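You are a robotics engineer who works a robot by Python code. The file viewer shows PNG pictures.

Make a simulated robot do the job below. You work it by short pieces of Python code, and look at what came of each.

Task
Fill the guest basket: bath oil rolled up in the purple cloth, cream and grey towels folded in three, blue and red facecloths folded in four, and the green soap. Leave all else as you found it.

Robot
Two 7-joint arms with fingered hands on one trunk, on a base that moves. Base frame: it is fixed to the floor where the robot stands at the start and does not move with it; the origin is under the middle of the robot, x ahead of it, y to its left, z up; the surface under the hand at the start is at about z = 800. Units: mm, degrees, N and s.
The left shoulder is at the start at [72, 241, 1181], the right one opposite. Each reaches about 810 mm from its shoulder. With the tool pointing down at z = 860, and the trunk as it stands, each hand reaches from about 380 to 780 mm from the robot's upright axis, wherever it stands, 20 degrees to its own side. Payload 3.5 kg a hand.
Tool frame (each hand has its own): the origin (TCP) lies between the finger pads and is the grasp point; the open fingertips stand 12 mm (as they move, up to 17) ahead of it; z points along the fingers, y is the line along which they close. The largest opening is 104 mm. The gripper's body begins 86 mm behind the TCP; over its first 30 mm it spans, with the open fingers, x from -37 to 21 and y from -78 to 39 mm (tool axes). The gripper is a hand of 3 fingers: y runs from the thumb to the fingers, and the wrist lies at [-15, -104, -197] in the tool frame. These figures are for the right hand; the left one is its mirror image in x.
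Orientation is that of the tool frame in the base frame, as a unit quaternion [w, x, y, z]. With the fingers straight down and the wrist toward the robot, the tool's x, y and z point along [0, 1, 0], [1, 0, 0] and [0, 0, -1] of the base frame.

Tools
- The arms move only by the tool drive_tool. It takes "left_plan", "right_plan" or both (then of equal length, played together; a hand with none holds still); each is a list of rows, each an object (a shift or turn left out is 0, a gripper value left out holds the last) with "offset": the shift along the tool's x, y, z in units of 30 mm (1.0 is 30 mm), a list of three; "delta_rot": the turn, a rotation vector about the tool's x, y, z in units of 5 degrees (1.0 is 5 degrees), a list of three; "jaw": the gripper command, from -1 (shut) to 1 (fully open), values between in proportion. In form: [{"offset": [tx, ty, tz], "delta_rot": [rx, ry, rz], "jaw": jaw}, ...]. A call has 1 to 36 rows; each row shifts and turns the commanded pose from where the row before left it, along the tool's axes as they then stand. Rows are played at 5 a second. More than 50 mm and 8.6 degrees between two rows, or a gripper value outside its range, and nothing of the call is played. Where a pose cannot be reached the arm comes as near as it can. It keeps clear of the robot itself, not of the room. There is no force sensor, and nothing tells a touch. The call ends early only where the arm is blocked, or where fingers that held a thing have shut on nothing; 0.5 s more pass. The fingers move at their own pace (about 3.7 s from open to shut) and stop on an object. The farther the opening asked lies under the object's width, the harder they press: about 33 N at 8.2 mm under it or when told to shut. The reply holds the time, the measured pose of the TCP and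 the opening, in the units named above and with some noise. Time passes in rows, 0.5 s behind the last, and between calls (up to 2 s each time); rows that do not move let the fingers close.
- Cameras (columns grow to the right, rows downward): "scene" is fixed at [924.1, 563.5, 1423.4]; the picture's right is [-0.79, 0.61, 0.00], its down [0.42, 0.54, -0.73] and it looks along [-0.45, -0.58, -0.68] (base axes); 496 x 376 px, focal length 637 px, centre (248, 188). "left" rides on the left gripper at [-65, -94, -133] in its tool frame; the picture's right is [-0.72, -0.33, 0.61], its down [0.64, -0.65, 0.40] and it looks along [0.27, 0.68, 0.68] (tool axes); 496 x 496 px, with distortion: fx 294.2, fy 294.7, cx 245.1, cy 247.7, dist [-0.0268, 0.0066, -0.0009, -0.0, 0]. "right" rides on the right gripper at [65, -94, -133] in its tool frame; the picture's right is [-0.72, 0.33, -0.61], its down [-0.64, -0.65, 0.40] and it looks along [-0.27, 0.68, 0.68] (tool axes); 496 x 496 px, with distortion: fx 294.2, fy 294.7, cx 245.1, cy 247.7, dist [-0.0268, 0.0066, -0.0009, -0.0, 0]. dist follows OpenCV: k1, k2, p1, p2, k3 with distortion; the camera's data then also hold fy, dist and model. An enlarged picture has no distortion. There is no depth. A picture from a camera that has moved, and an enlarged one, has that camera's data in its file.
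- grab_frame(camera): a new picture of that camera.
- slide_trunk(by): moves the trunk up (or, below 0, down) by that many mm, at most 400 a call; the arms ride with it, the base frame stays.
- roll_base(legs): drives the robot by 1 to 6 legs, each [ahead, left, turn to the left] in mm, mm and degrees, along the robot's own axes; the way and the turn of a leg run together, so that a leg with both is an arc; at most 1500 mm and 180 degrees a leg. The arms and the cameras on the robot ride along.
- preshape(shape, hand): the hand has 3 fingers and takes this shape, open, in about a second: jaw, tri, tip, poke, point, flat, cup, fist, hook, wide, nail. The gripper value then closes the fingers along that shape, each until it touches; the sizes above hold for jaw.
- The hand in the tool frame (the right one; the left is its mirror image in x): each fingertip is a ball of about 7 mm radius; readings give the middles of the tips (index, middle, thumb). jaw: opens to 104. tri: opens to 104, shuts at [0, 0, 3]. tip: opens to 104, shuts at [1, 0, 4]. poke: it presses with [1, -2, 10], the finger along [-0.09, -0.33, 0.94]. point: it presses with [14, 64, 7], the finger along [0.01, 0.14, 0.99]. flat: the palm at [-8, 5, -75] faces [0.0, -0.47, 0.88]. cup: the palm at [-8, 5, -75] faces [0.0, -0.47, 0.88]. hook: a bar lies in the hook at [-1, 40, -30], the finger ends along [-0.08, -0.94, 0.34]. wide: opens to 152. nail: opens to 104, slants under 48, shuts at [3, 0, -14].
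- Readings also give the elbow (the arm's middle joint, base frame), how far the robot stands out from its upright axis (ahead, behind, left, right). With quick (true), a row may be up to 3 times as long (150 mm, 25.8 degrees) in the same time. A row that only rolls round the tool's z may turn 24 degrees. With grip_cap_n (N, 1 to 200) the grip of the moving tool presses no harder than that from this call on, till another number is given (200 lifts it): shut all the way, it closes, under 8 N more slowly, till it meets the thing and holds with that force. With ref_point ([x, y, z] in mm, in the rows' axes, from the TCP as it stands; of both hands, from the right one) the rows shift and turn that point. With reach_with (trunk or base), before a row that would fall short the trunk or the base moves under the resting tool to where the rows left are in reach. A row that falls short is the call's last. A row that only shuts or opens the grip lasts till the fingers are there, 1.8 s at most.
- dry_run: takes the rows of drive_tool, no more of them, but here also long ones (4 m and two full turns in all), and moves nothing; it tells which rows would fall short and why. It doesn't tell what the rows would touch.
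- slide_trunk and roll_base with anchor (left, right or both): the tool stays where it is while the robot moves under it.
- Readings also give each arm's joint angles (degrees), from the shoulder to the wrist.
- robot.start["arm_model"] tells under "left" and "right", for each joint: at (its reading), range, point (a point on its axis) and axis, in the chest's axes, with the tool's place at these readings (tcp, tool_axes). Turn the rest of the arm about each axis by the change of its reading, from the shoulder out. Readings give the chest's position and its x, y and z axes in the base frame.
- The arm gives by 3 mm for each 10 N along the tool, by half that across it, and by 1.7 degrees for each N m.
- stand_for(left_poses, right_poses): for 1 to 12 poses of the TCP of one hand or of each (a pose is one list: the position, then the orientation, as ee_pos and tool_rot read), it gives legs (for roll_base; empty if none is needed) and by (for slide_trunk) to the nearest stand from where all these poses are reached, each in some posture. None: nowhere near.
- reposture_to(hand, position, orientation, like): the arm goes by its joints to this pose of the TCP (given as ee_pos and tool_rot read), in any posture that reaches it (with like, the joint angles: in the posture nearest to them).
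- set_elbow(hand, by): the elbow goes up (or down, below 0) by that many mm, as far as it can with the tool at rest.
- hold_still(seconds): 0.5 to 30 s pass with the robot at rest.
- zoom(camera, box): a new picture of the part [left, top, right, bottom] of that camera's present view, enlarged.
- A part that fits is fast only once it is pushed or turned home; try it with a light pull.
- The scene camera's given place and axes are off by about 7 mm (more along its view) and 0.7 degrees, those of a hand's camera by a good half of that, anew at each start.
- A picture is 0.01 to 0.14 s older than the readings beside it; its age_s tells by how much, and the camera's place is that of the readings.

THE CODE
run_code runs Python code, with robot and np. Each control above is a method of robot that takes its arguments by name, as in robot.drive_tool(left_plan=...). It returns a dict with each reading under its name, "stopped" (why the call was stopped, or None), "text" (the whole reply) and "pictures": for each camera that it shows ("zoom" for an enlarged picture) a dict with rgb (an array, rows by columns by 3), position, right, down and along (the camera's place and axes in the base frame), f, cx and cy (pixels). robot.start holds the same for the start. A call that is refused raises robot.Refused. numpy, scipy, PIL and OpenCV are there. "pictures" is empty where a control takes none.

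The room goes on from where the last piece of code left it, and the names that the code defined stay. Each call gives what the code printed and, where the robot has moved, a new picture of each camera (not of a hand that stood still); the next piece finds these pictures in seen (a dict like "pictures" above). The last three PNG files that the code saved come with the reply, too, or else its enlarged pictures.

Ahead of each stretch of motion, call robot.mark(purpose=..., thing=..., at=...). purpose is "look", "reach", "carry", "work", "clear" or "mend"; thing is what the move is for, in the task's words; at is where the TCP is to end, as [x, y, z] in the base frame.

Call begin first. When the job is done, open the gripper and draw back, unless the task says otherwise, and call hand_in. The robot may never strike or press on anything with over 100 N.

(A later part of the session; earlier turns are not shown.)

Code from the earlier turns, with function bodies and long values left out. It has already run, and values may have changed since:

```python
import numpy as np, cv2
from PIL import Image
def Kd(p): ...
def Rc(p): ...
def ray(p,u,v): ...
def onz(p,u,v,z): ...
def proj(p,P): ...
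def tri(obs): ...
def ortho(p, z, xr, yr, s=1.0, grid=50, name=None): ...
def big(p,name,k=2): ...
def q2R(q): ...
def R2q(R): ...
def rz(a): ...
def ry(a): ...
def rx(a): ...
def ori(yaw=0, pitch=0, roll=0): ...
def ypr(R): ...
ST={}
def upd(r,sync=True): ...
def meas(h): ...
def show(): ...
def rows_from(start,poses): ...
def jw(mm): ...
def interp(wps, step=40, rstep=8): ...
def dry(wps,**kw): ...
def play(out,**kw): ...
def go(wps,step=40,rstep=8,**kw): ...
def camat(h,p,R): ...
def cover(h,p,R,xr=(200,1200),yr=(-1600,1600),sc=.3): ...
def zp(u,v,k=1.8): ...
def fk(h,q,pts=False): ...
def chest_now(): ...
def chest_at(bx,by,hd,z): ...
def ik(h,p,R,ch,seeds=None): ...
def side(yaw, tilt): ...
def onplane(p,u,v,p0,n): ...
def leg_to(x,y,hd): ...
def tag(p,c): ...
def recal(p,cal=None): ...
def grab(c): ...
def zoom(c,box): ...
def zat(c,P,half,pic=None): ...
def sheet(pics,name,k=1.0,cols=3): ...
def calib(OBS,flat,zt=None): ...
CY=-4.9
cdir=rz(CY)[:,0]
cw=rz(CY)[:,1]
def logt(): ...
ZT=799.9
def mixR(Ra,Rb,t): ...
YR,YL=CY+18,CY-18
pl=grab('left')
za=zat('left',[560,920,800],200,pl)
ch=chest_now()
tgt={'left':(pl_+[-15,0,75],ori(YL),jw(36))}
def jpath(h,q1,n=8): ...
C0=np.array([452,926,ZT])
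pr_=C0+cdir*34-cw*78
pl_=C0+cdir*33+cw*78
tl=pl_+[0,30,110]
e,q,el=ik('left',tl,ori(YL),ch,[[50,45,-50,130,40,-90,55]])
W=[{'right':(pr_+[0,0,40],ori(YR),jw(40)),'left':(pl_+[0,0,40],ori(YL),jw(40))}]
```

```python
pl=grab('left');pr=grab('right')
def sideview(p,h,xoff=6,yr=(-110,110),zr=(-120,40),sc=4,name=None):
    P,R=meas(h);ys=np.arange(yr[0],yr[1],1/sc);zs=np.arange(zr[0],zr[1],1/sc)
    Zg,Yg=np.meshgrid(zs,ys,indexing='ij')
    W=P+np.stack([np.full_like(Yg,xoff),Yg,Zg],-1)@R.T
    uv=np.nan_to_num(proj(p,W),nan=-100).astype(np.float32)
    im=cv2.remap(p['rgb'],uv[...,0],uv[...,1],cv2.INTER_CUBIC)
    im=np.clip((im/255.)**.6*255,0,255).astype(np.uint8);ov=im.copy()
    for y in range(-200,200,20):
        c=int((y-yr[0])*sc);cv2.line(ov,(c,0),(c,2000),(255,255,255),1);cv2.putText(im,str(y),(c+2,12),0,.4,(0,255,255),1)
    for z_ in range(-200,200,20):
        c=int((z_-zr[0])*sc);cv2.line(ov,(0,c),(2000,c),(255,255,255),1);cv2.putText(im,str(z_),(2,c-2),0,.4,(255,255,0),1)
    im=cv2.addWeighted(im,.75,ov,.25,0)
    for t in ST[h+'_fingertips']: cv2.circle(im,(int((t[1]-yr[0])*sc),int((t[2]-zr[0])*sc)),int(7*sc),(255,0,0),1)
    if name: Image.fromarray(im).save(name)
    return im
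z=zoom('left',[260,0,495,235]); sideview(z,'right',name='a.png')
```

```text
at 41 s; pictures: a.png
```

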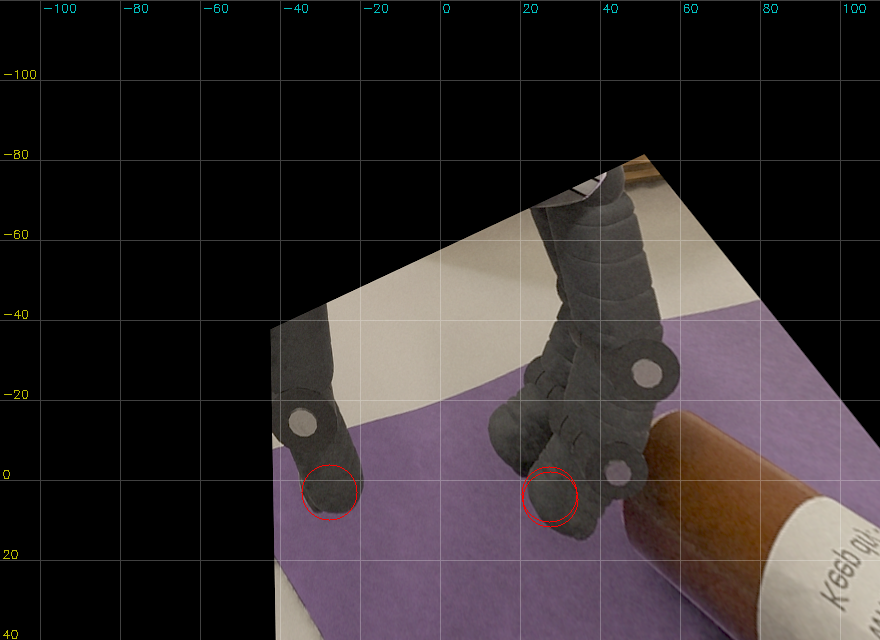

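```python
r=go([{'right':(pr_+[0,0,16],None),'left':(pl_+[0,0,16],None),'step':12},{'right':(pr_+[0,0,9.3],None),'left':(pl_+[0,0,9.3],None),'step':3.5}],grip_cap_n=25); show(); print(ST['left_fingertips'],ST['right_fingertips'])
W=[{'right':(None,None,jw(o)),'left':(None,None,jw(o))} for o in(35,30,25,20,15)]+[{'right':(None,None,-1),'left':(None,None,-1),'n':2}]
r=go(W); show(); print(ST['left_fingertips'],ST['right_fingertips'])
```

```text
left [ 491.9 1001.3  812.2] ypr [-23.1   0.1  -0.1] open 41.0 jaw q [51.3, 38.6, -70.9, 126.7, 20.7, -80.9, 59.9] elb [347.0, 1329.0, 979.0]
right [479.2 845.5 811.9] ypr [13.1 -0.  -0.3] open 40.3 jaw q [89.9, 30.6, -112.9, 123.8, 27.8, -70.5, 93.4] elb [371.0, 545.0, 1104.0]
base [55.9, 942.2, -5.4] trunk [-258.0, 496.0] chest [116.6, 939.9, 1163.7] t 42.2 stopped None
[[-6.2, 26.0, 4.0], [10.7, 27.0, 3.1], [1.1, -28.0, 3.2]] [[5.1, 27.6, 4.9], [-11.5, 27.4, 3.7], [0.5, -27.6, 3.0]]
left [ 490.1 1001.1  811.9] ypr [-23.3  -0.2  -0.1] open 0.0 jaw q [51.3, 38.6, -70.9, 126.9, 20.9, -81.1, 60.0] elb [347.0, 1329.0, 978.0]
right [478.8 846.2 810.8] ypr [13.1  0.1 -0.2] open 6.8 jaw q [89.7, 30.6, -113.0, 123.8, 27.4, -70.5, 93.6] elb [371.0, 545.0, 1103.0]
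base [55.9, 942.2, -5.4] trunk [-258.0, 496.0] chest [116.6, 940.0, 1163.6] t 47.0 stopped None
[[-7.7, 1.6, 3.2], [11.5, -0.3, 3.3], [2.1, 0.6, 3.9]] [[3.0, 8.6, 2.4], [-11.0, 7.1, 2.7], [-1.2, -2.8, -0.2]]
at 47 s; pictures: scene, right, left
```

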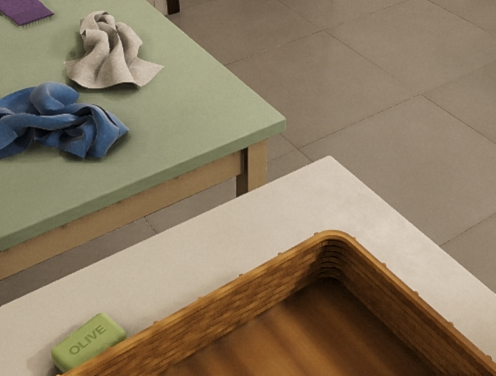

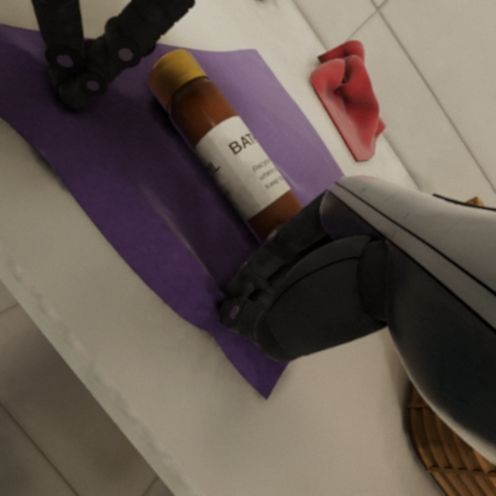

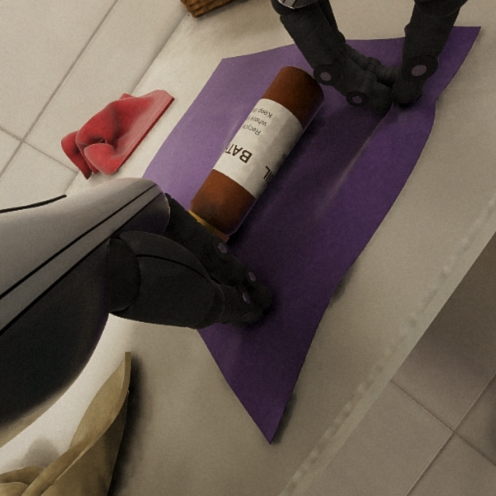

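```python
def bright(p,g=.6): return np.clip(((p['rgb'] if isinstance(p,dict) else p)/255.)**g*255,0,255).astype(np.uint8)
a=zoom('right',[0,0,170,170]);b=zoom('left',[310,20,470,180]);c=zoom('left',[190,230,350,390]);d=zoom('right',[160,240,320,400])
sheet([bright(x) for x in(a,b,c,d)],'a.png',1.3,2)
pl=grab('left');ortho(pl,ZT+1,(400,820),(740,1100),2.2,50,'b.png')
```

```text
at 47 s; pictures: a.png, b.png
```

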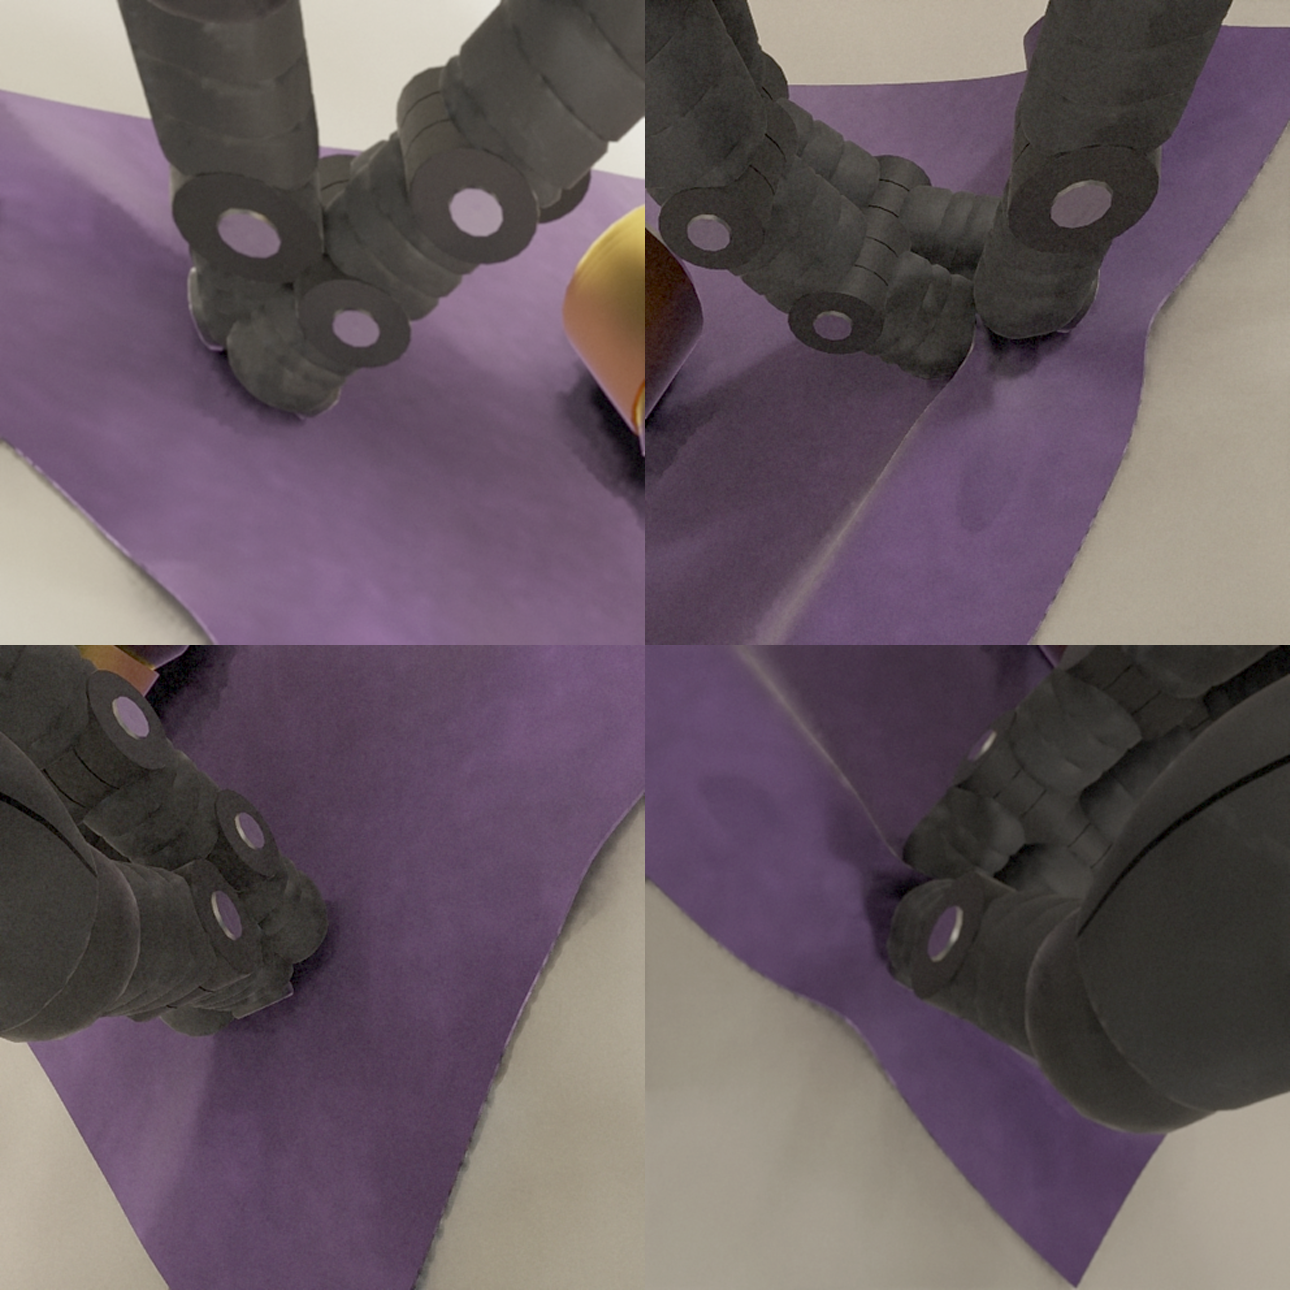

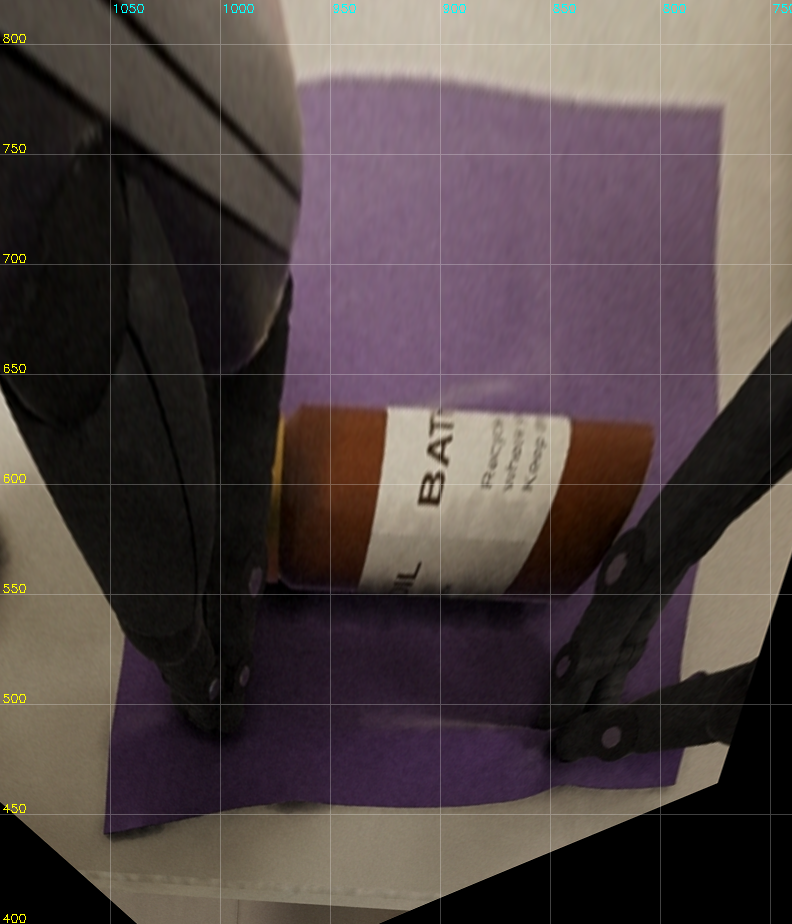

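```python
robot.mark(purpose='mend',thing="purple cloth's near edge, left pinch",at=[485,1000,809])
pl_=np.array([486,1000,ZT]);YL=CY-14
r=go([{'left':(pl_+[0,0,20],ori(YL,3),-1)},{'left':(None,None,jw(44))}]); print(ST['left_opening'])
r=go([{'left':(None,None,jw(44)),'n':1},{'left':(pl_+[0,0,8.5],None),'step':4}]); show(); print(ST['left_fingertips'])
r=go([{'left':(None,None,jw(o))} for o in(38,32,26,20)]); show(); print(ST['left_fingertips'])
sheet([bright(zoom('right',[0,0,170,170])),bright(zoom('left',[190,230,350,390]))],'a.png',1.3,2)
```

```text
41.8
  dev left [-0.7  0.2  5.3] 0.4
left [ 485.3 1000.2  813.7] ypr [-19.3   3.   -0.2] open 42.9 jaw q [49.7, 38.4, -72.5, 129.3, 14.1, -83.4, 65.6] elb [342.0, 1328.0, 973.0]
right [478.9 845.7 810.7] ypr [13.2  0.3 -0. ] open 6.8 jaw q [89.6, 30.8, -113.1, 123.8, 27.0, -70.1, 93.5] elb [371.0, 544.0, 1103.0]
base [55.9, 942.2, -5.4] trunk [-258.0, 496.0] chest [116.4, 939.9, 1164.0] t 49.3 stopped None
[[-5.7, 29.3, 4.1], [11.0, 29.5, 3.9], [1.3, -30.5, 2.5]]
left [ 485.9 1000.6  810.2] ypr [-19.2   3.   -0.2] open 15.6 jaw q [49.4, 38.3, -72.7, 128.9, 13.7, -83.1, 65.7] elb [341.0, 1328.0, 972.0]
right [479.  845.7 810.7] ypr [13.2  0.2 -0. ] open 6.8 jaw q [89.7, 30.8, -113.0, 123.9, 27.1, -70.2, 93.5] elb [371.0, 544.0, 1103.0]
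base [55.9, 942.2, -5.4] trunk [-258.0, 496.0] chest [116.9, 939.9, 1163.8] t 52.3 stopped None
[[-5.8, 9.8, 1.6], [10.5, 11.8, 0.8], [-1.0, 0.0, -1.9]]
at 53 s; pictures: scene, left, a.png
```

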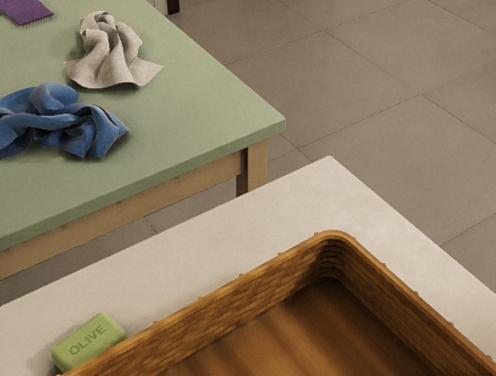

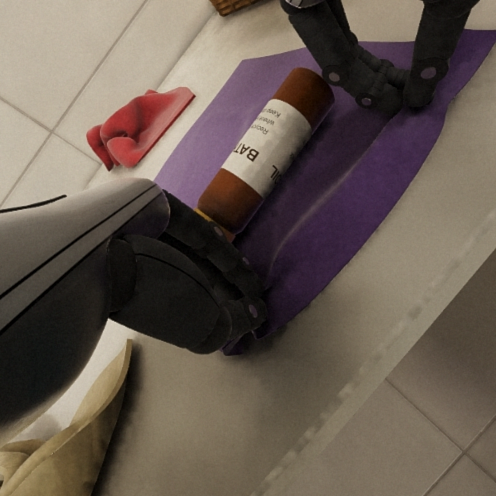

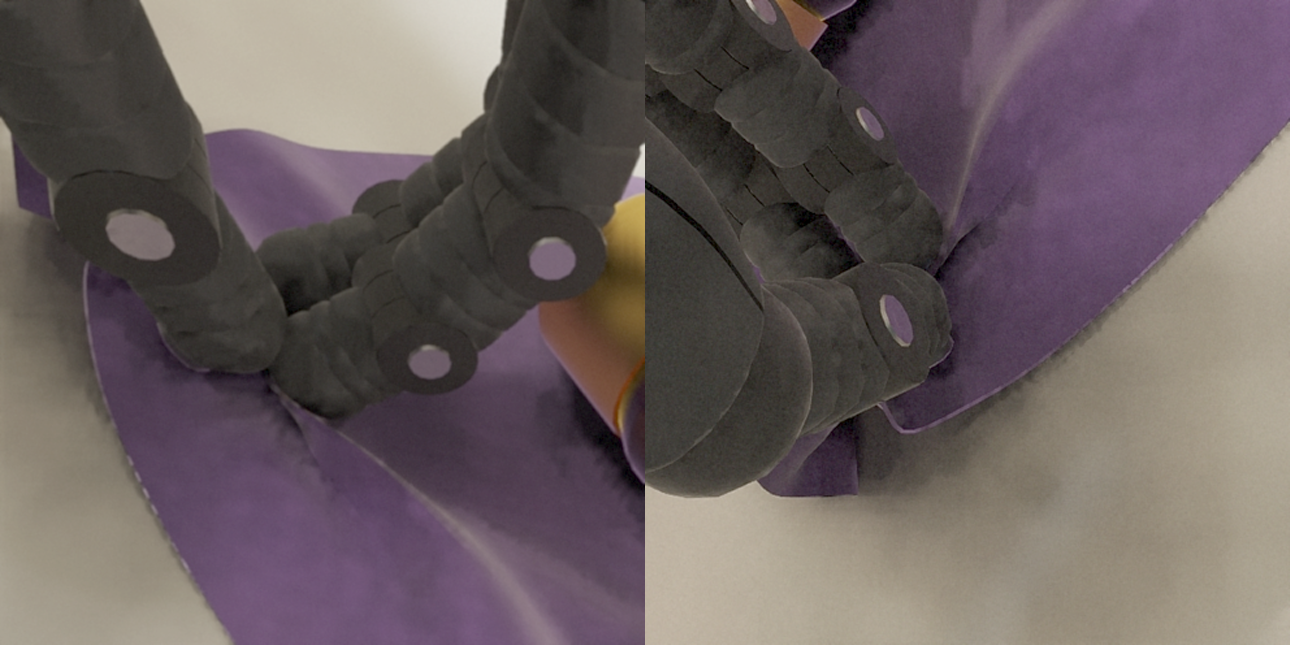

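```python
r=go([{'left':(None,None,-1),'n':1}]); print(ST['left_opening'],ST['left_fingertips'])
robot.mark(purpose='work',thing='purple cloth: flap over the bath oil',at=[float(a) for a in pr_+[125,0,30]])
r=go([{'right':(pr_+[0,0,22],None),'left':(pl_+[0,0,22],ori(YL,0)),'step':7},{'right':(pr_+[10,0,48],None),'left':(pl_+[10,0,48],None),'step':12}]); show(); print(ST['left_fingertips'],ST['right_fingertips'])
```

```text
6.8 [[-6.2, 7.8, 1.2], [10.4, 5.2, 0.3], [0.5, 3.6, -1.4]]
STOP stopped in row 5 (left hand): the held thing left the tool; the commanded pose is now the measured one clock: 55.6
left_ee_pos: [495.8, 1000.2, 848.3]
left_tool_rot: [-0.001, 0.816, 0.579, -0.001]
left_opening: 0.0
left_shape: jaw
left_fingertips: [[-6.7, 1.5, 2.8], [12.0, 4.3, 3.4], [1.4, 8.0, -2.7]]
left_joint angles: [54.7, 36.7, -68.1, 129.6, 24.2, -89.1, 62.8]
left_elbow: [361.0, 1320.0, 987.0]
right_ee_pos: [488.8, 845.4, 847.8]
right_tool_rot: [0.001, 0.622, 0.783, 0.0]
right_opening: 6.8
right_shape: jaw
right_fingertips: [[3.0, 8.6, 2.4], [-11.0, 7.1, 2.7], [-1.2, -2.8, -0.2]]
right_joint angles: [95.0, 31.5, -110.5, 125.6, 34.3, -70.9, 91.2]
right_elbow: [373.0, 541.0, 1130.0]
left joints allow a turn about the tool's z of: [240.0, -30.0]
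right joints allow a turn about the tool's z
Traceback (most recent call last):
  File "code32", line 4, in <module>
    r=go([{'right':(pr_+[0,0,22],None),'left':(pl_+[0,0,22],ori(YL,0)),'step':7},{'right':(pr_+[10,0,48],None),'left':(pl_+[10,0,48],None),'step':12}]); show(); print(ST['left_fingertips'],ST['right_fingertips'])
RuntimeError: stopped
at 56 s; pictures: scene, right, left
```

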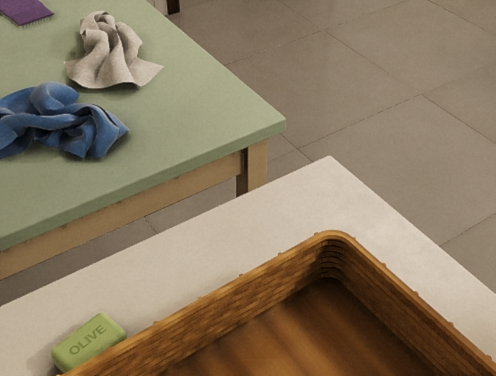

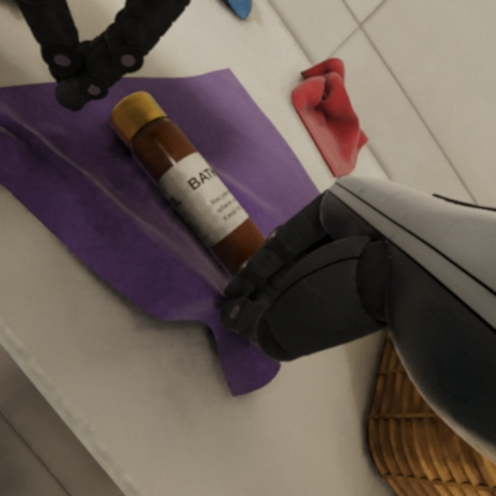

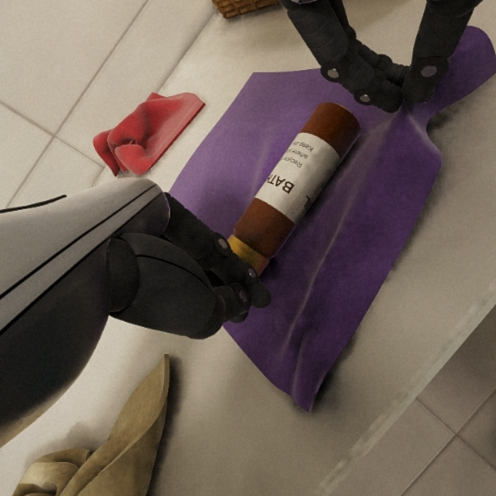

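```python
pl=grab('left');pr=grab('right')
a=zoom('right',[0,60,300,360]);b=zoom('left',[195,130,495,430])
sheet([bright(a),bright(b)],'a.png',1.7,2)
ortho(dict(pl,rgb=bright(pl)),ZT+2,(400,820),(740,1100),2.2,50,'b.png')
ortho(dict(pr,rgb=bright(pr)),ZT+2,(400,820),(740,1100),2.2,50,'c.png')
```

```text
at 56 s; pictures: a.png, b.png, c.png
```

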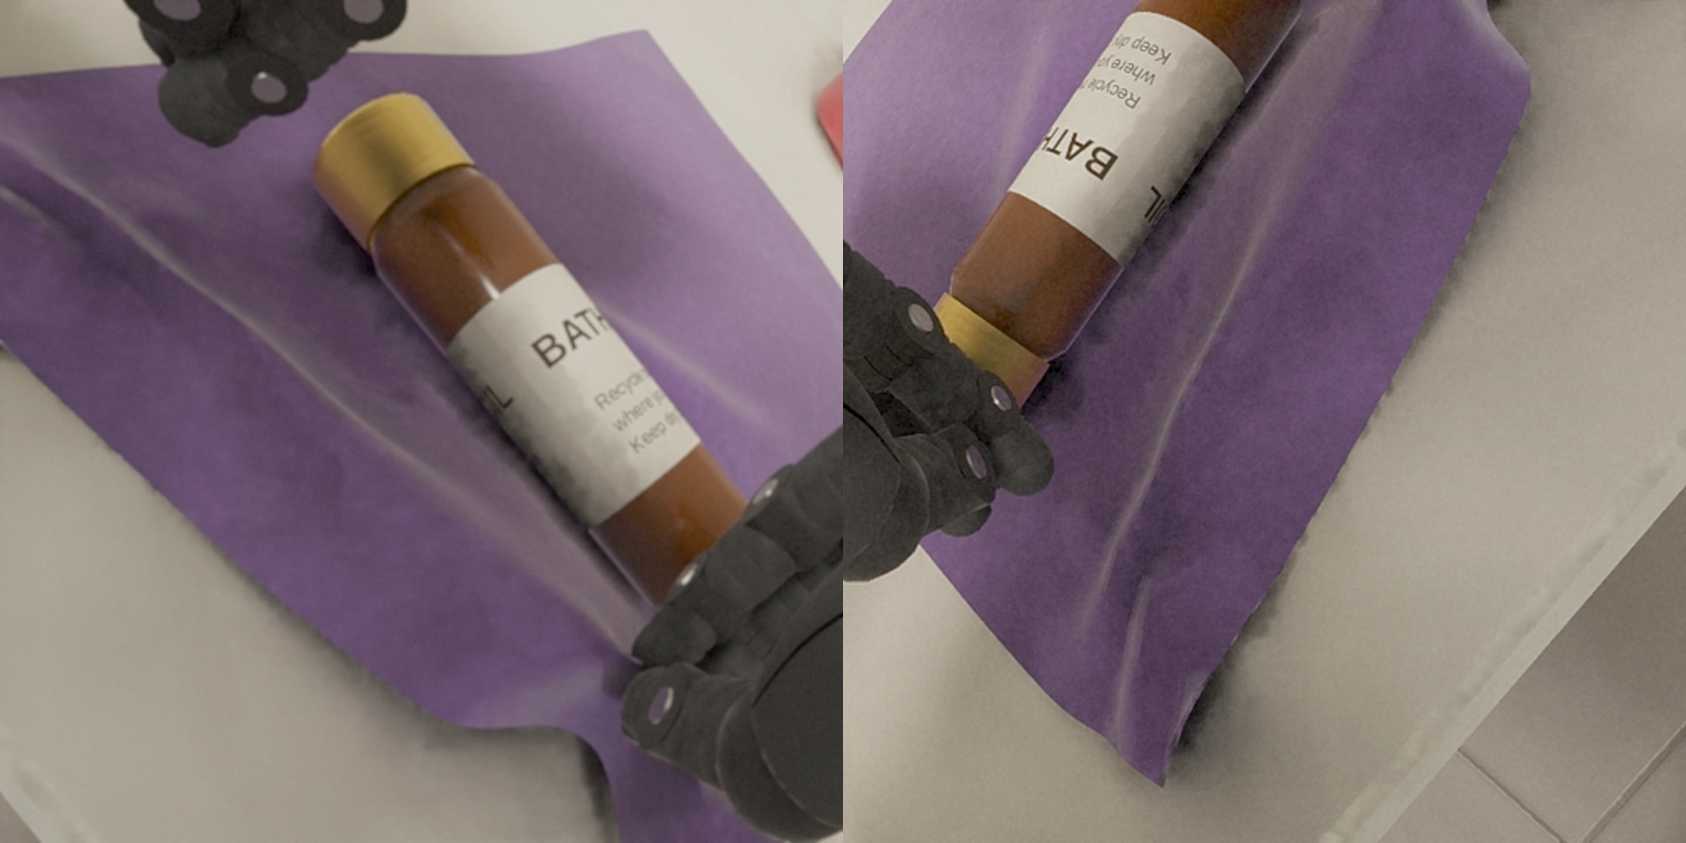

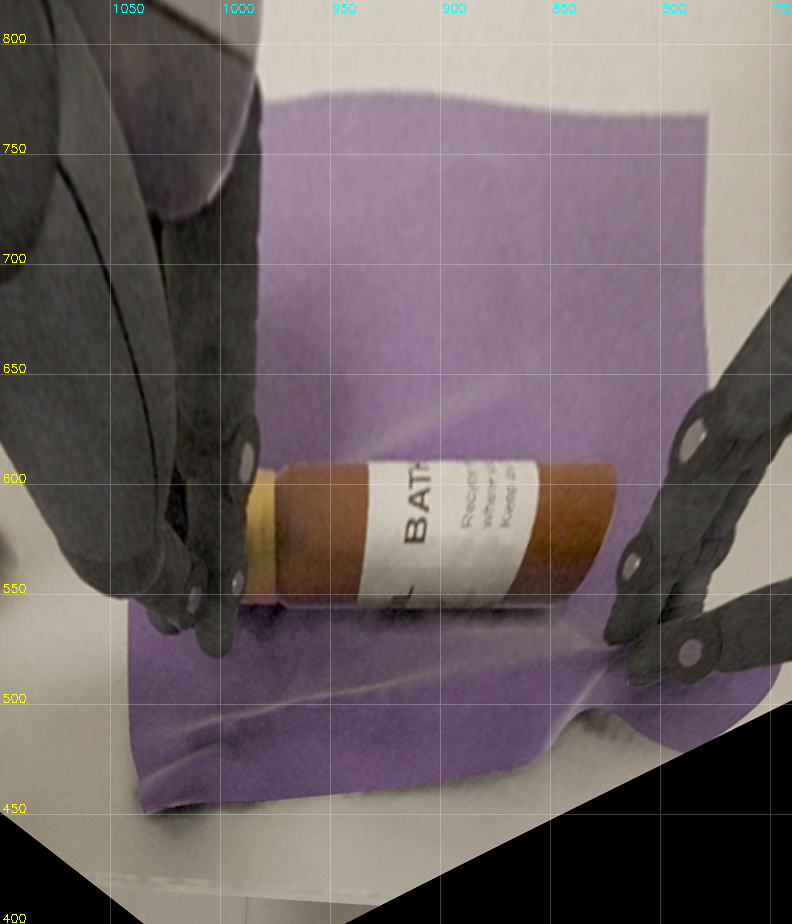

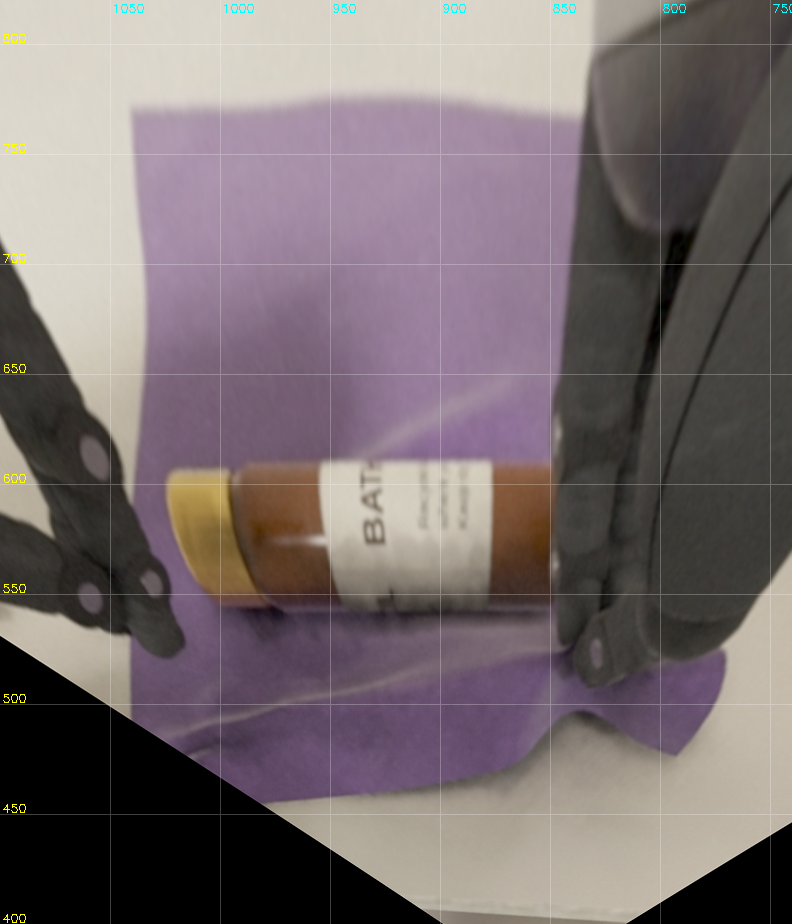

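```python
robot.mark(purpose='mend',thing="purple cloth's near edge, left pinch",at=[492,1013,810])
pl_=np.array([492,1013,ZT]);YL=-3
r=go([{'left':(None,None,jw(48))}],grip_cap_n=12)
r=go([{'left':(pl_+[0,0,30],ori(YL,1),jw(48)),'n':3},{'left':(pl_+[0,0,17],None),'step':7},{'left':(pl_+[0,0,10.3],None),'step':3.5}]); show(); print(ST['left_fingertips'])
r=go([{'left':(None,None,jw(o))} for o in(41,34,27)]); show(); print(ST['left_fingertips'])
pr=grab('right')
sheet([bright(zat('right',pl_+[0,0,15],55,pr)),bright(zoom('left',[170,230,330,390]))],'a.png',1.3,2)
```

```text
left [ 492.4 1012.7  812.9] ypr [-3.2  1.1 -0.2] open 47.9 jaw q [48.0, 33.7, -70.0, 127.3, 11.3, -96.2, 75.7] elb [343.0, 1307.0, 959.0]
right [488.6 845.3 847.9] ypr [13.1  0.1 -0.1] open 6.8 jaw q [95.0, 31.5, -110.5, 125.6, 34.3, -70.9, 91.2] elb [373.0, 541.0, 1130.0]
base [55.9, 942.2, -5.4] trunk [-258.0, 496.0] chest [116.8, 939.8, 1164.2] t 58.8 stopped None
[[-6.3, 31.2, 3.6], [11.3, 30.9, 3.9], [-0.5, -31.8, 2.5]]
left [ 492.3 1012.7  811.4] ypr [-3.2  1.1 -0.2] open 20.1 jaw q [47.9, 33.7, -70.1, 127.2, 11.0, -96.0, 75.8] elb [343.0, 1307.0, 959.0]
right [488.7 845.3 847.7] ypr [13.1  0.1 -0.1] open 6.8 jaw q [95.0, 31.5, -110.5, 125.6, 34.3, -70.9, 91.2] elb [373.0, 541.0, 1130.0]
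base [55.9, 942.2, -5.4] trunk [-258.0, 496.0] chest [117.2, 939.8, 1164.0] t 60.3 stopped None
[[-6.2, 14.5, 3.3], [11.0, 15.5, 2.9], [-0.7, -11.5, 1.6]]
at 60 s; pictures: scene, left, a.png
```

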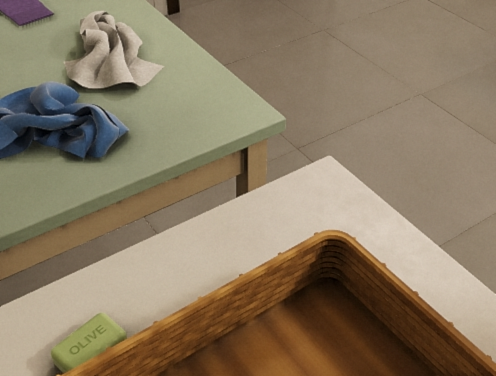

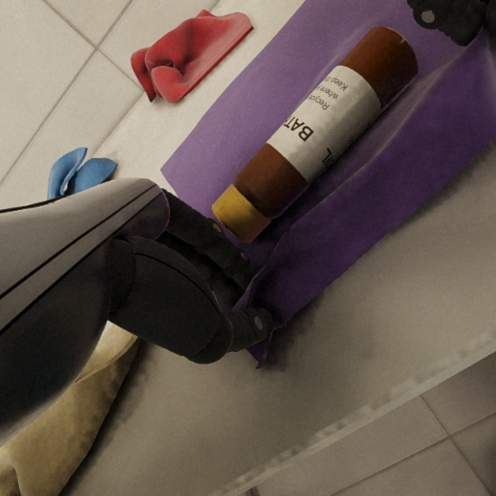

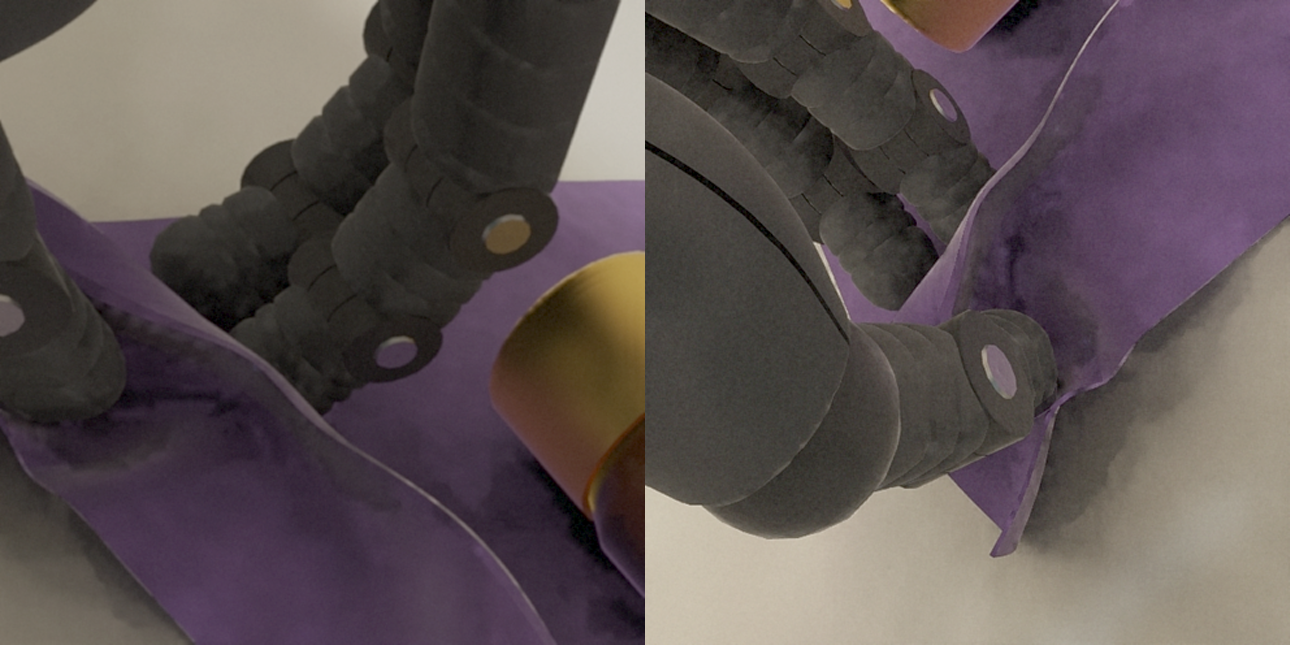

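```python
r=go([{'left':(None,None,-1),'n':2}]); print(ST['left_opening'],ST['left_fingertips'])
robot.mark(purpose='work',thing='purple cloth: flap over the bath oil',at=[620,1010,830])
r=go([{'left':(pl_+[0,0,22],ori(YL,0)),'step':6},{'left':(pl_+[6,0,48],None),'step':12}]); show(); print(ST['left_fingertips'],ST['right_fingertips'])
pr=grab('right')
sheet([bright(zat('right',meas('left')[0],70,pr)),bright(zoom('left',[170,230,330,390]))],'a.png',1.3,2)
```

```text
11.4 [[-5.8, 8.8, 2.0], [10.5, 8.2, 2.7], [-0.8, -5.8, 0.3]]
left [ 497.7 1013.   848.3] ypr [-3.2  0.  -0.2] open 8.7 jaw q [52.2, 32.9, -66.8, 129.5, 17.8, -101.3, 74.4] elb [359.0, 1302.0, 973.0]
right [488.7 845.3 847.6] ypr [13.1  0.1 -0.1] open 6.8 jaw q [94.9, 31.5, -110.5, 125.5, 34.2, -70.8, 91.2] elb [373.0, 541.0, 1130.0]
base [55.9, 942.2, -5.4] trunk [-258.0, 496.0] chest [117.1, 939.8, 1164.6] t 63.0 stopped None
[[-6.2, 9.1, 3.4], [11.3, 7.2, 2.4], [-1.2, -5.3, 1.4]] [[3.0, 8.6, 2.4], [-11.0, 7.1, 2.7], [-1.2, -2.8, -0.2]]
at 64 s; pictures: scene, left, a.png
```

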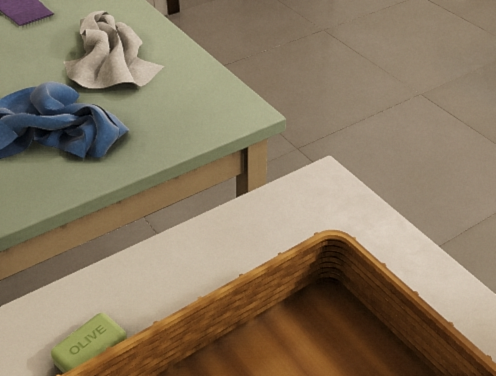

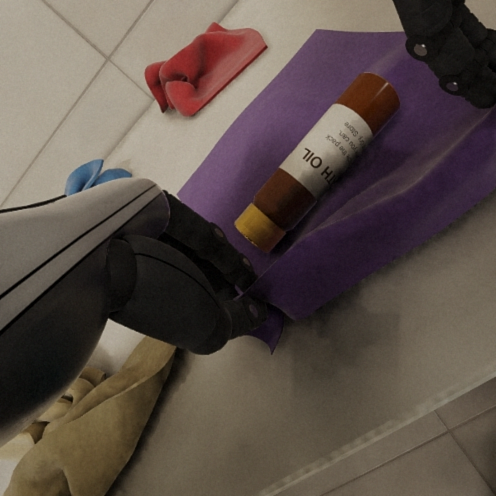

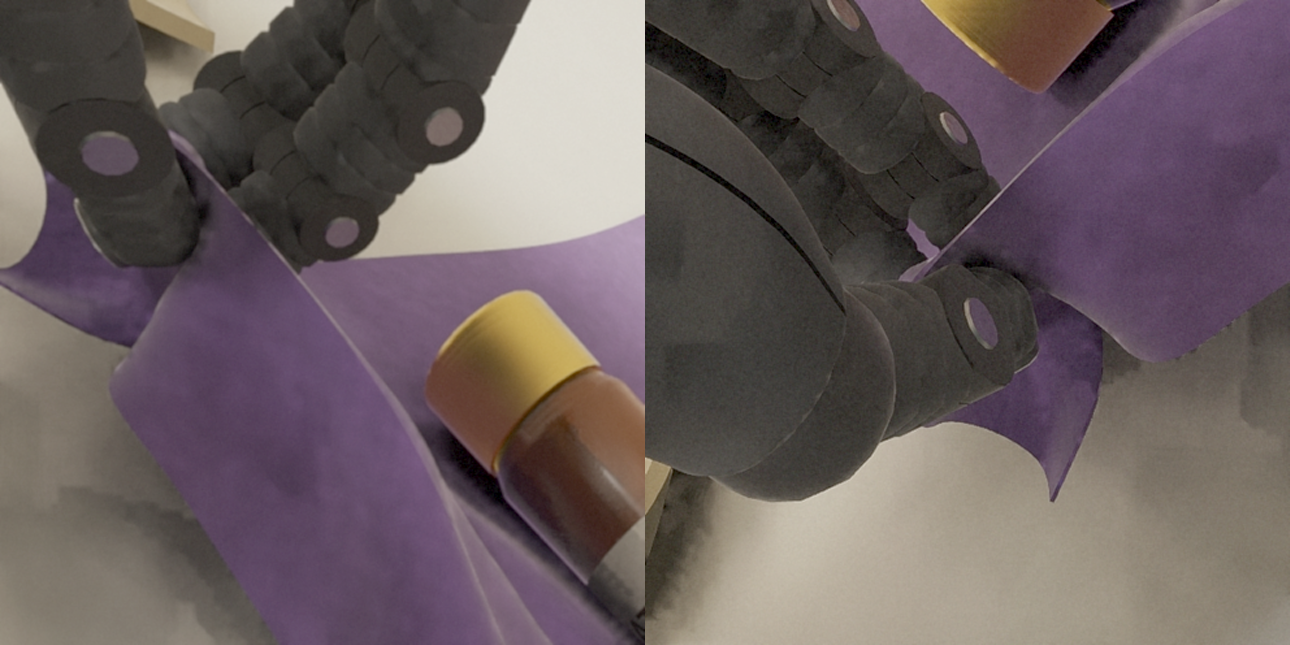

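```python
pl=grab('left');pr=grab('right')
def ob(p,z,xr=(400,850),yr=(740,1100),sc=2,g=.6): return ortho(dict(p,rgb=bright(p,g)),z,xr,yr,sc,50)
Image.fromarray(np.hstack([ob(pl,ZT+20),ob(pr,ZT+20)])).save('a.png')
Image.fromarray(np.hstack([ob(pl,ZT+1),ob(pr,ZT+1)])).save('b.png')
```

```text
at 64 s; pictures: a.png, b.png
```

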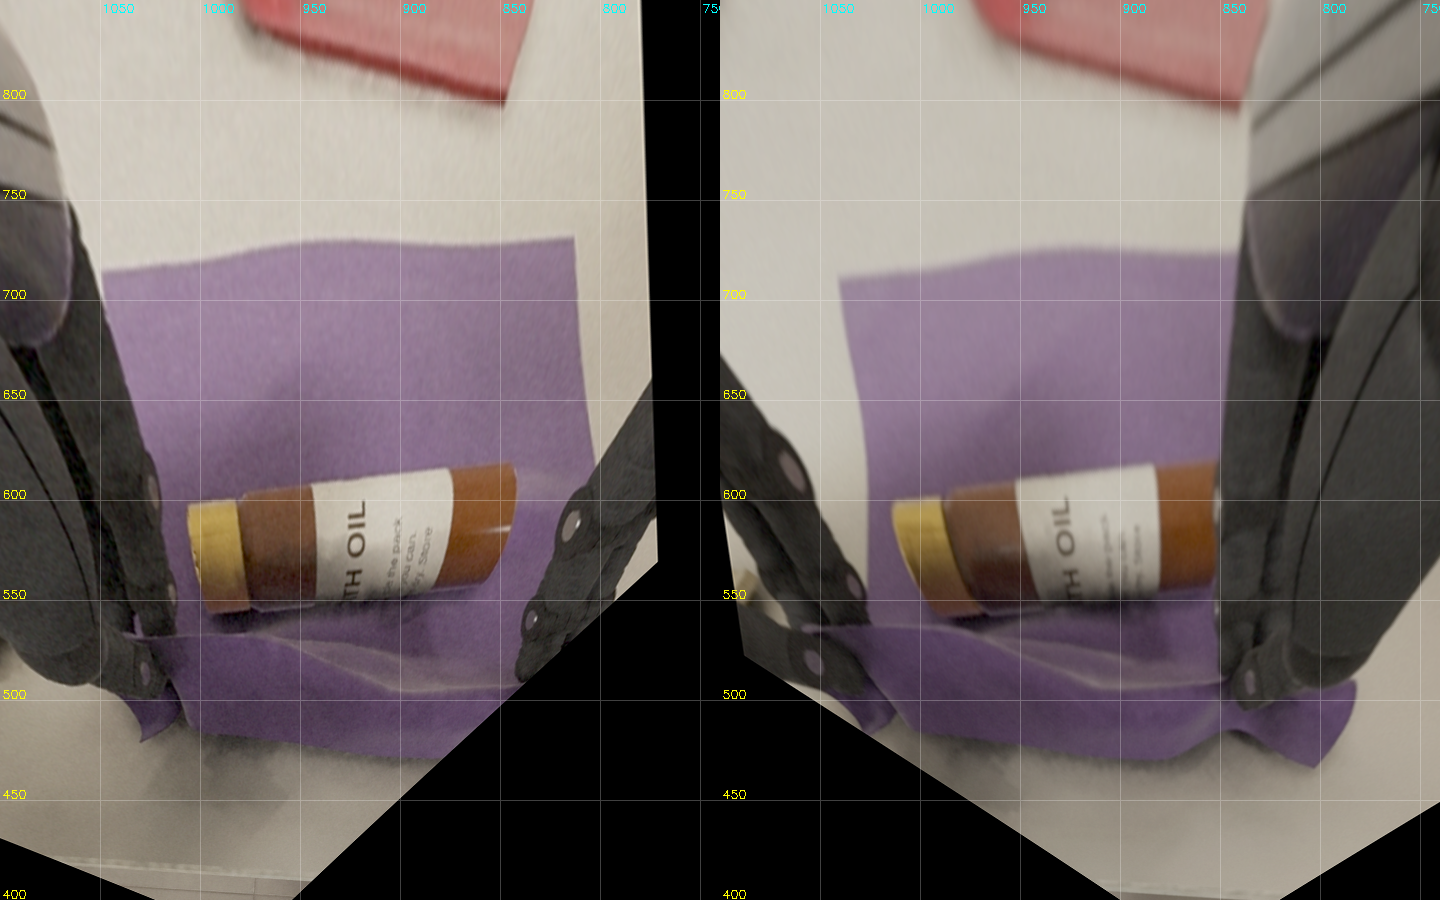

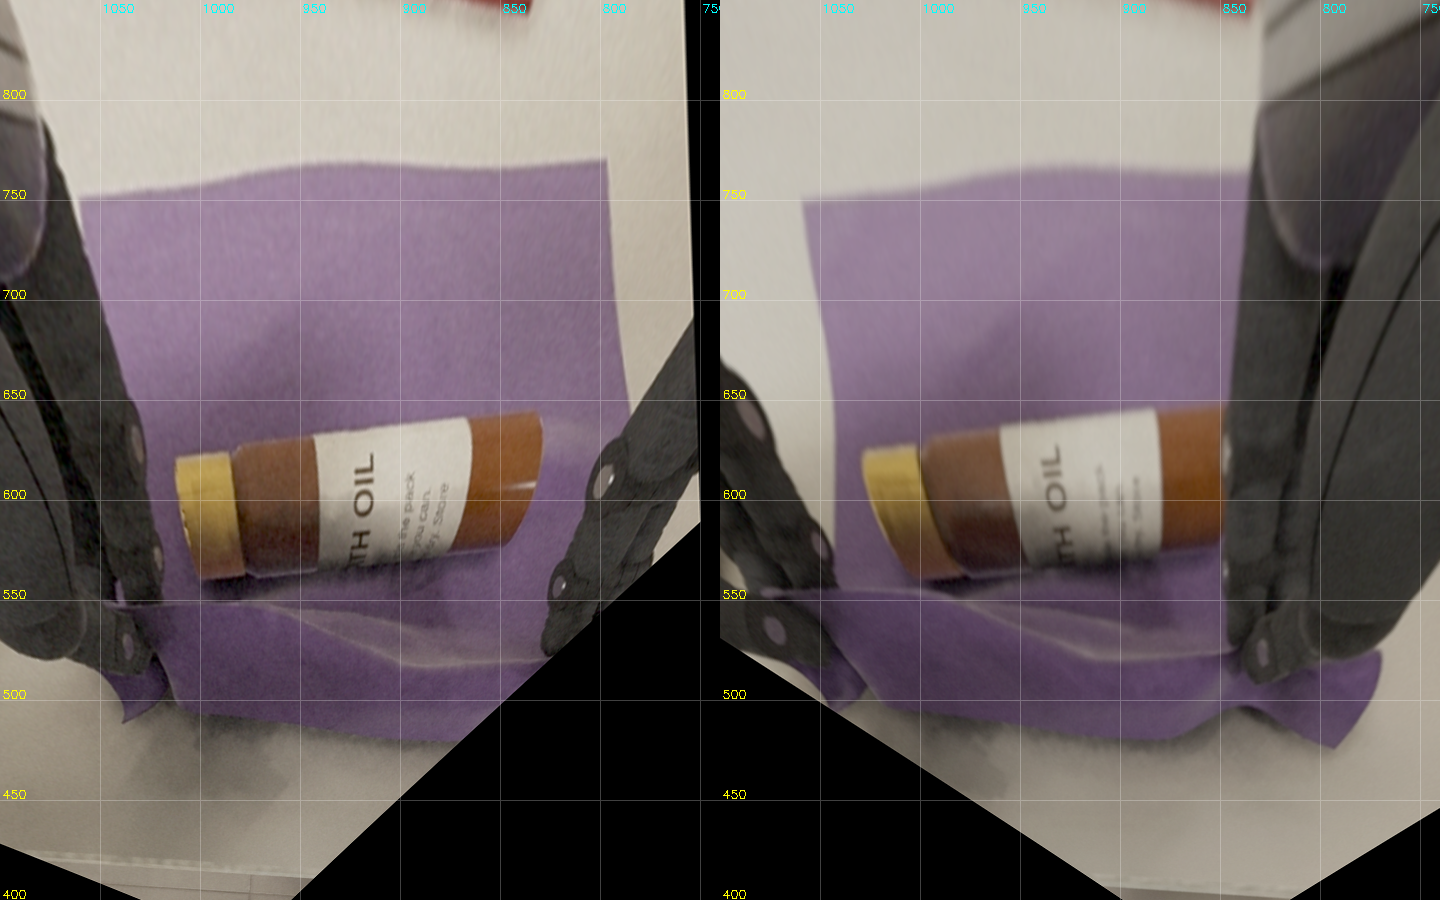

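```python
W=[{'right':([518,846,870],None),'left':([515,1017,870],None)},{'right':([548,847,878],None),'left':([538,1020,878],None)},{'right':([580,848,877],None),'left':([563,1023,877],None)},{'right':([612,849,860],None),'left':([592,1027,860],None)},{'right':([631,850,838],None),'left':([610,1029,838],None)}]
r=go(W,step=12); show()
pl=grab('left');pr=grab('right')
sheet([bright(pl),bright(pr)],'a.png',1.7,2)
```

```text
left [ 610.8 1028.7  838.5] ypr [-3.2 -0.2 -0. ] open 8.0 jaw q [57.8, 31.5, -61.4, 106.6, 24.4, -85.2, 62.1] elb [380.0, 1295.0, 992.0]
right [631.5 850.2 838.2] ypr [13.1 -0.  -0.2] open 6.8 jaw q [94.4, 22.0, -106.9, 90.3, 48.3, -52.5, 69.6] elb [395.0, 586.0, 1127.0]
base [55.9, 942.2, -5.4] trunk [-258.0, 496.0] chest [117.3, 939.8, 1164.3] t 67.8 stopped None
at 68 s; pictures: scene, right, left, a.png
```

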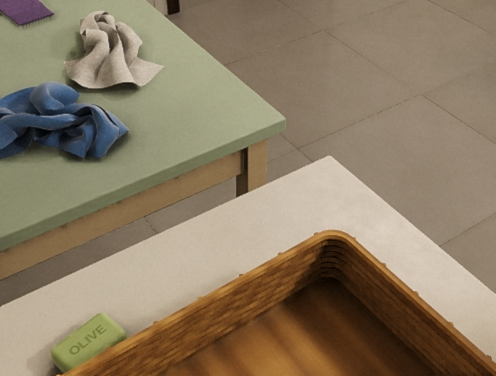

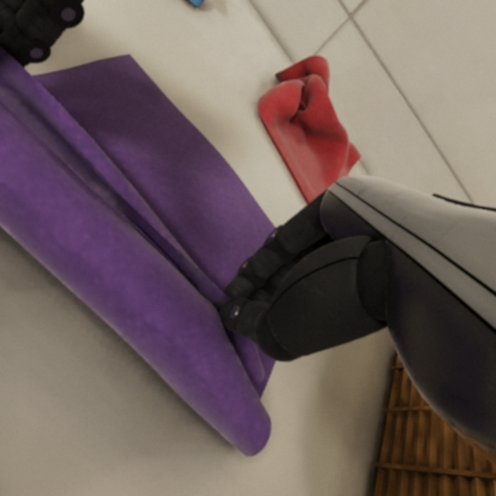

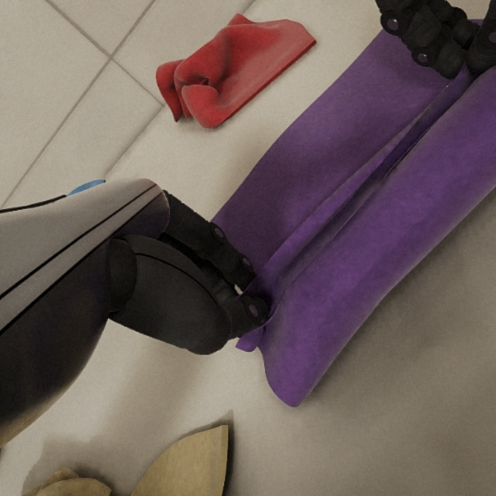

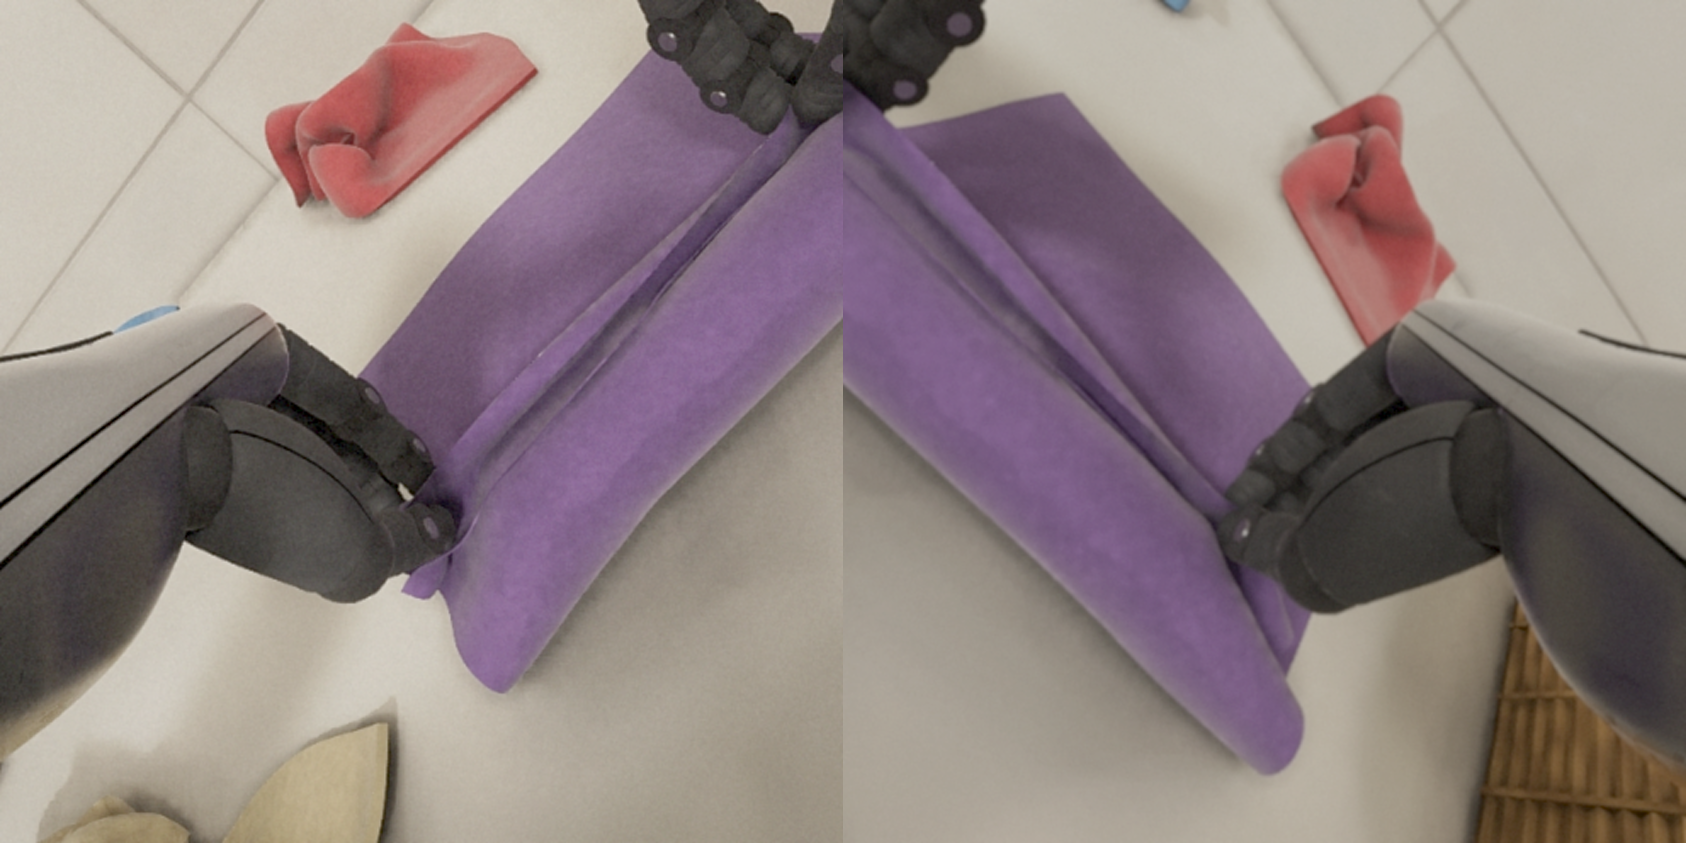

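```python
Image.fromarray(np.hstack([ob(pl,ZT+20),ob(pr,ZT+20)])).save('a.png')
Image.fromarray(np.hstack([ob(pl,ZT+38),ob(pr,ZT+38)])).save('b.png')
```

```text
at 68 s; pictures: a.png, b.png
```

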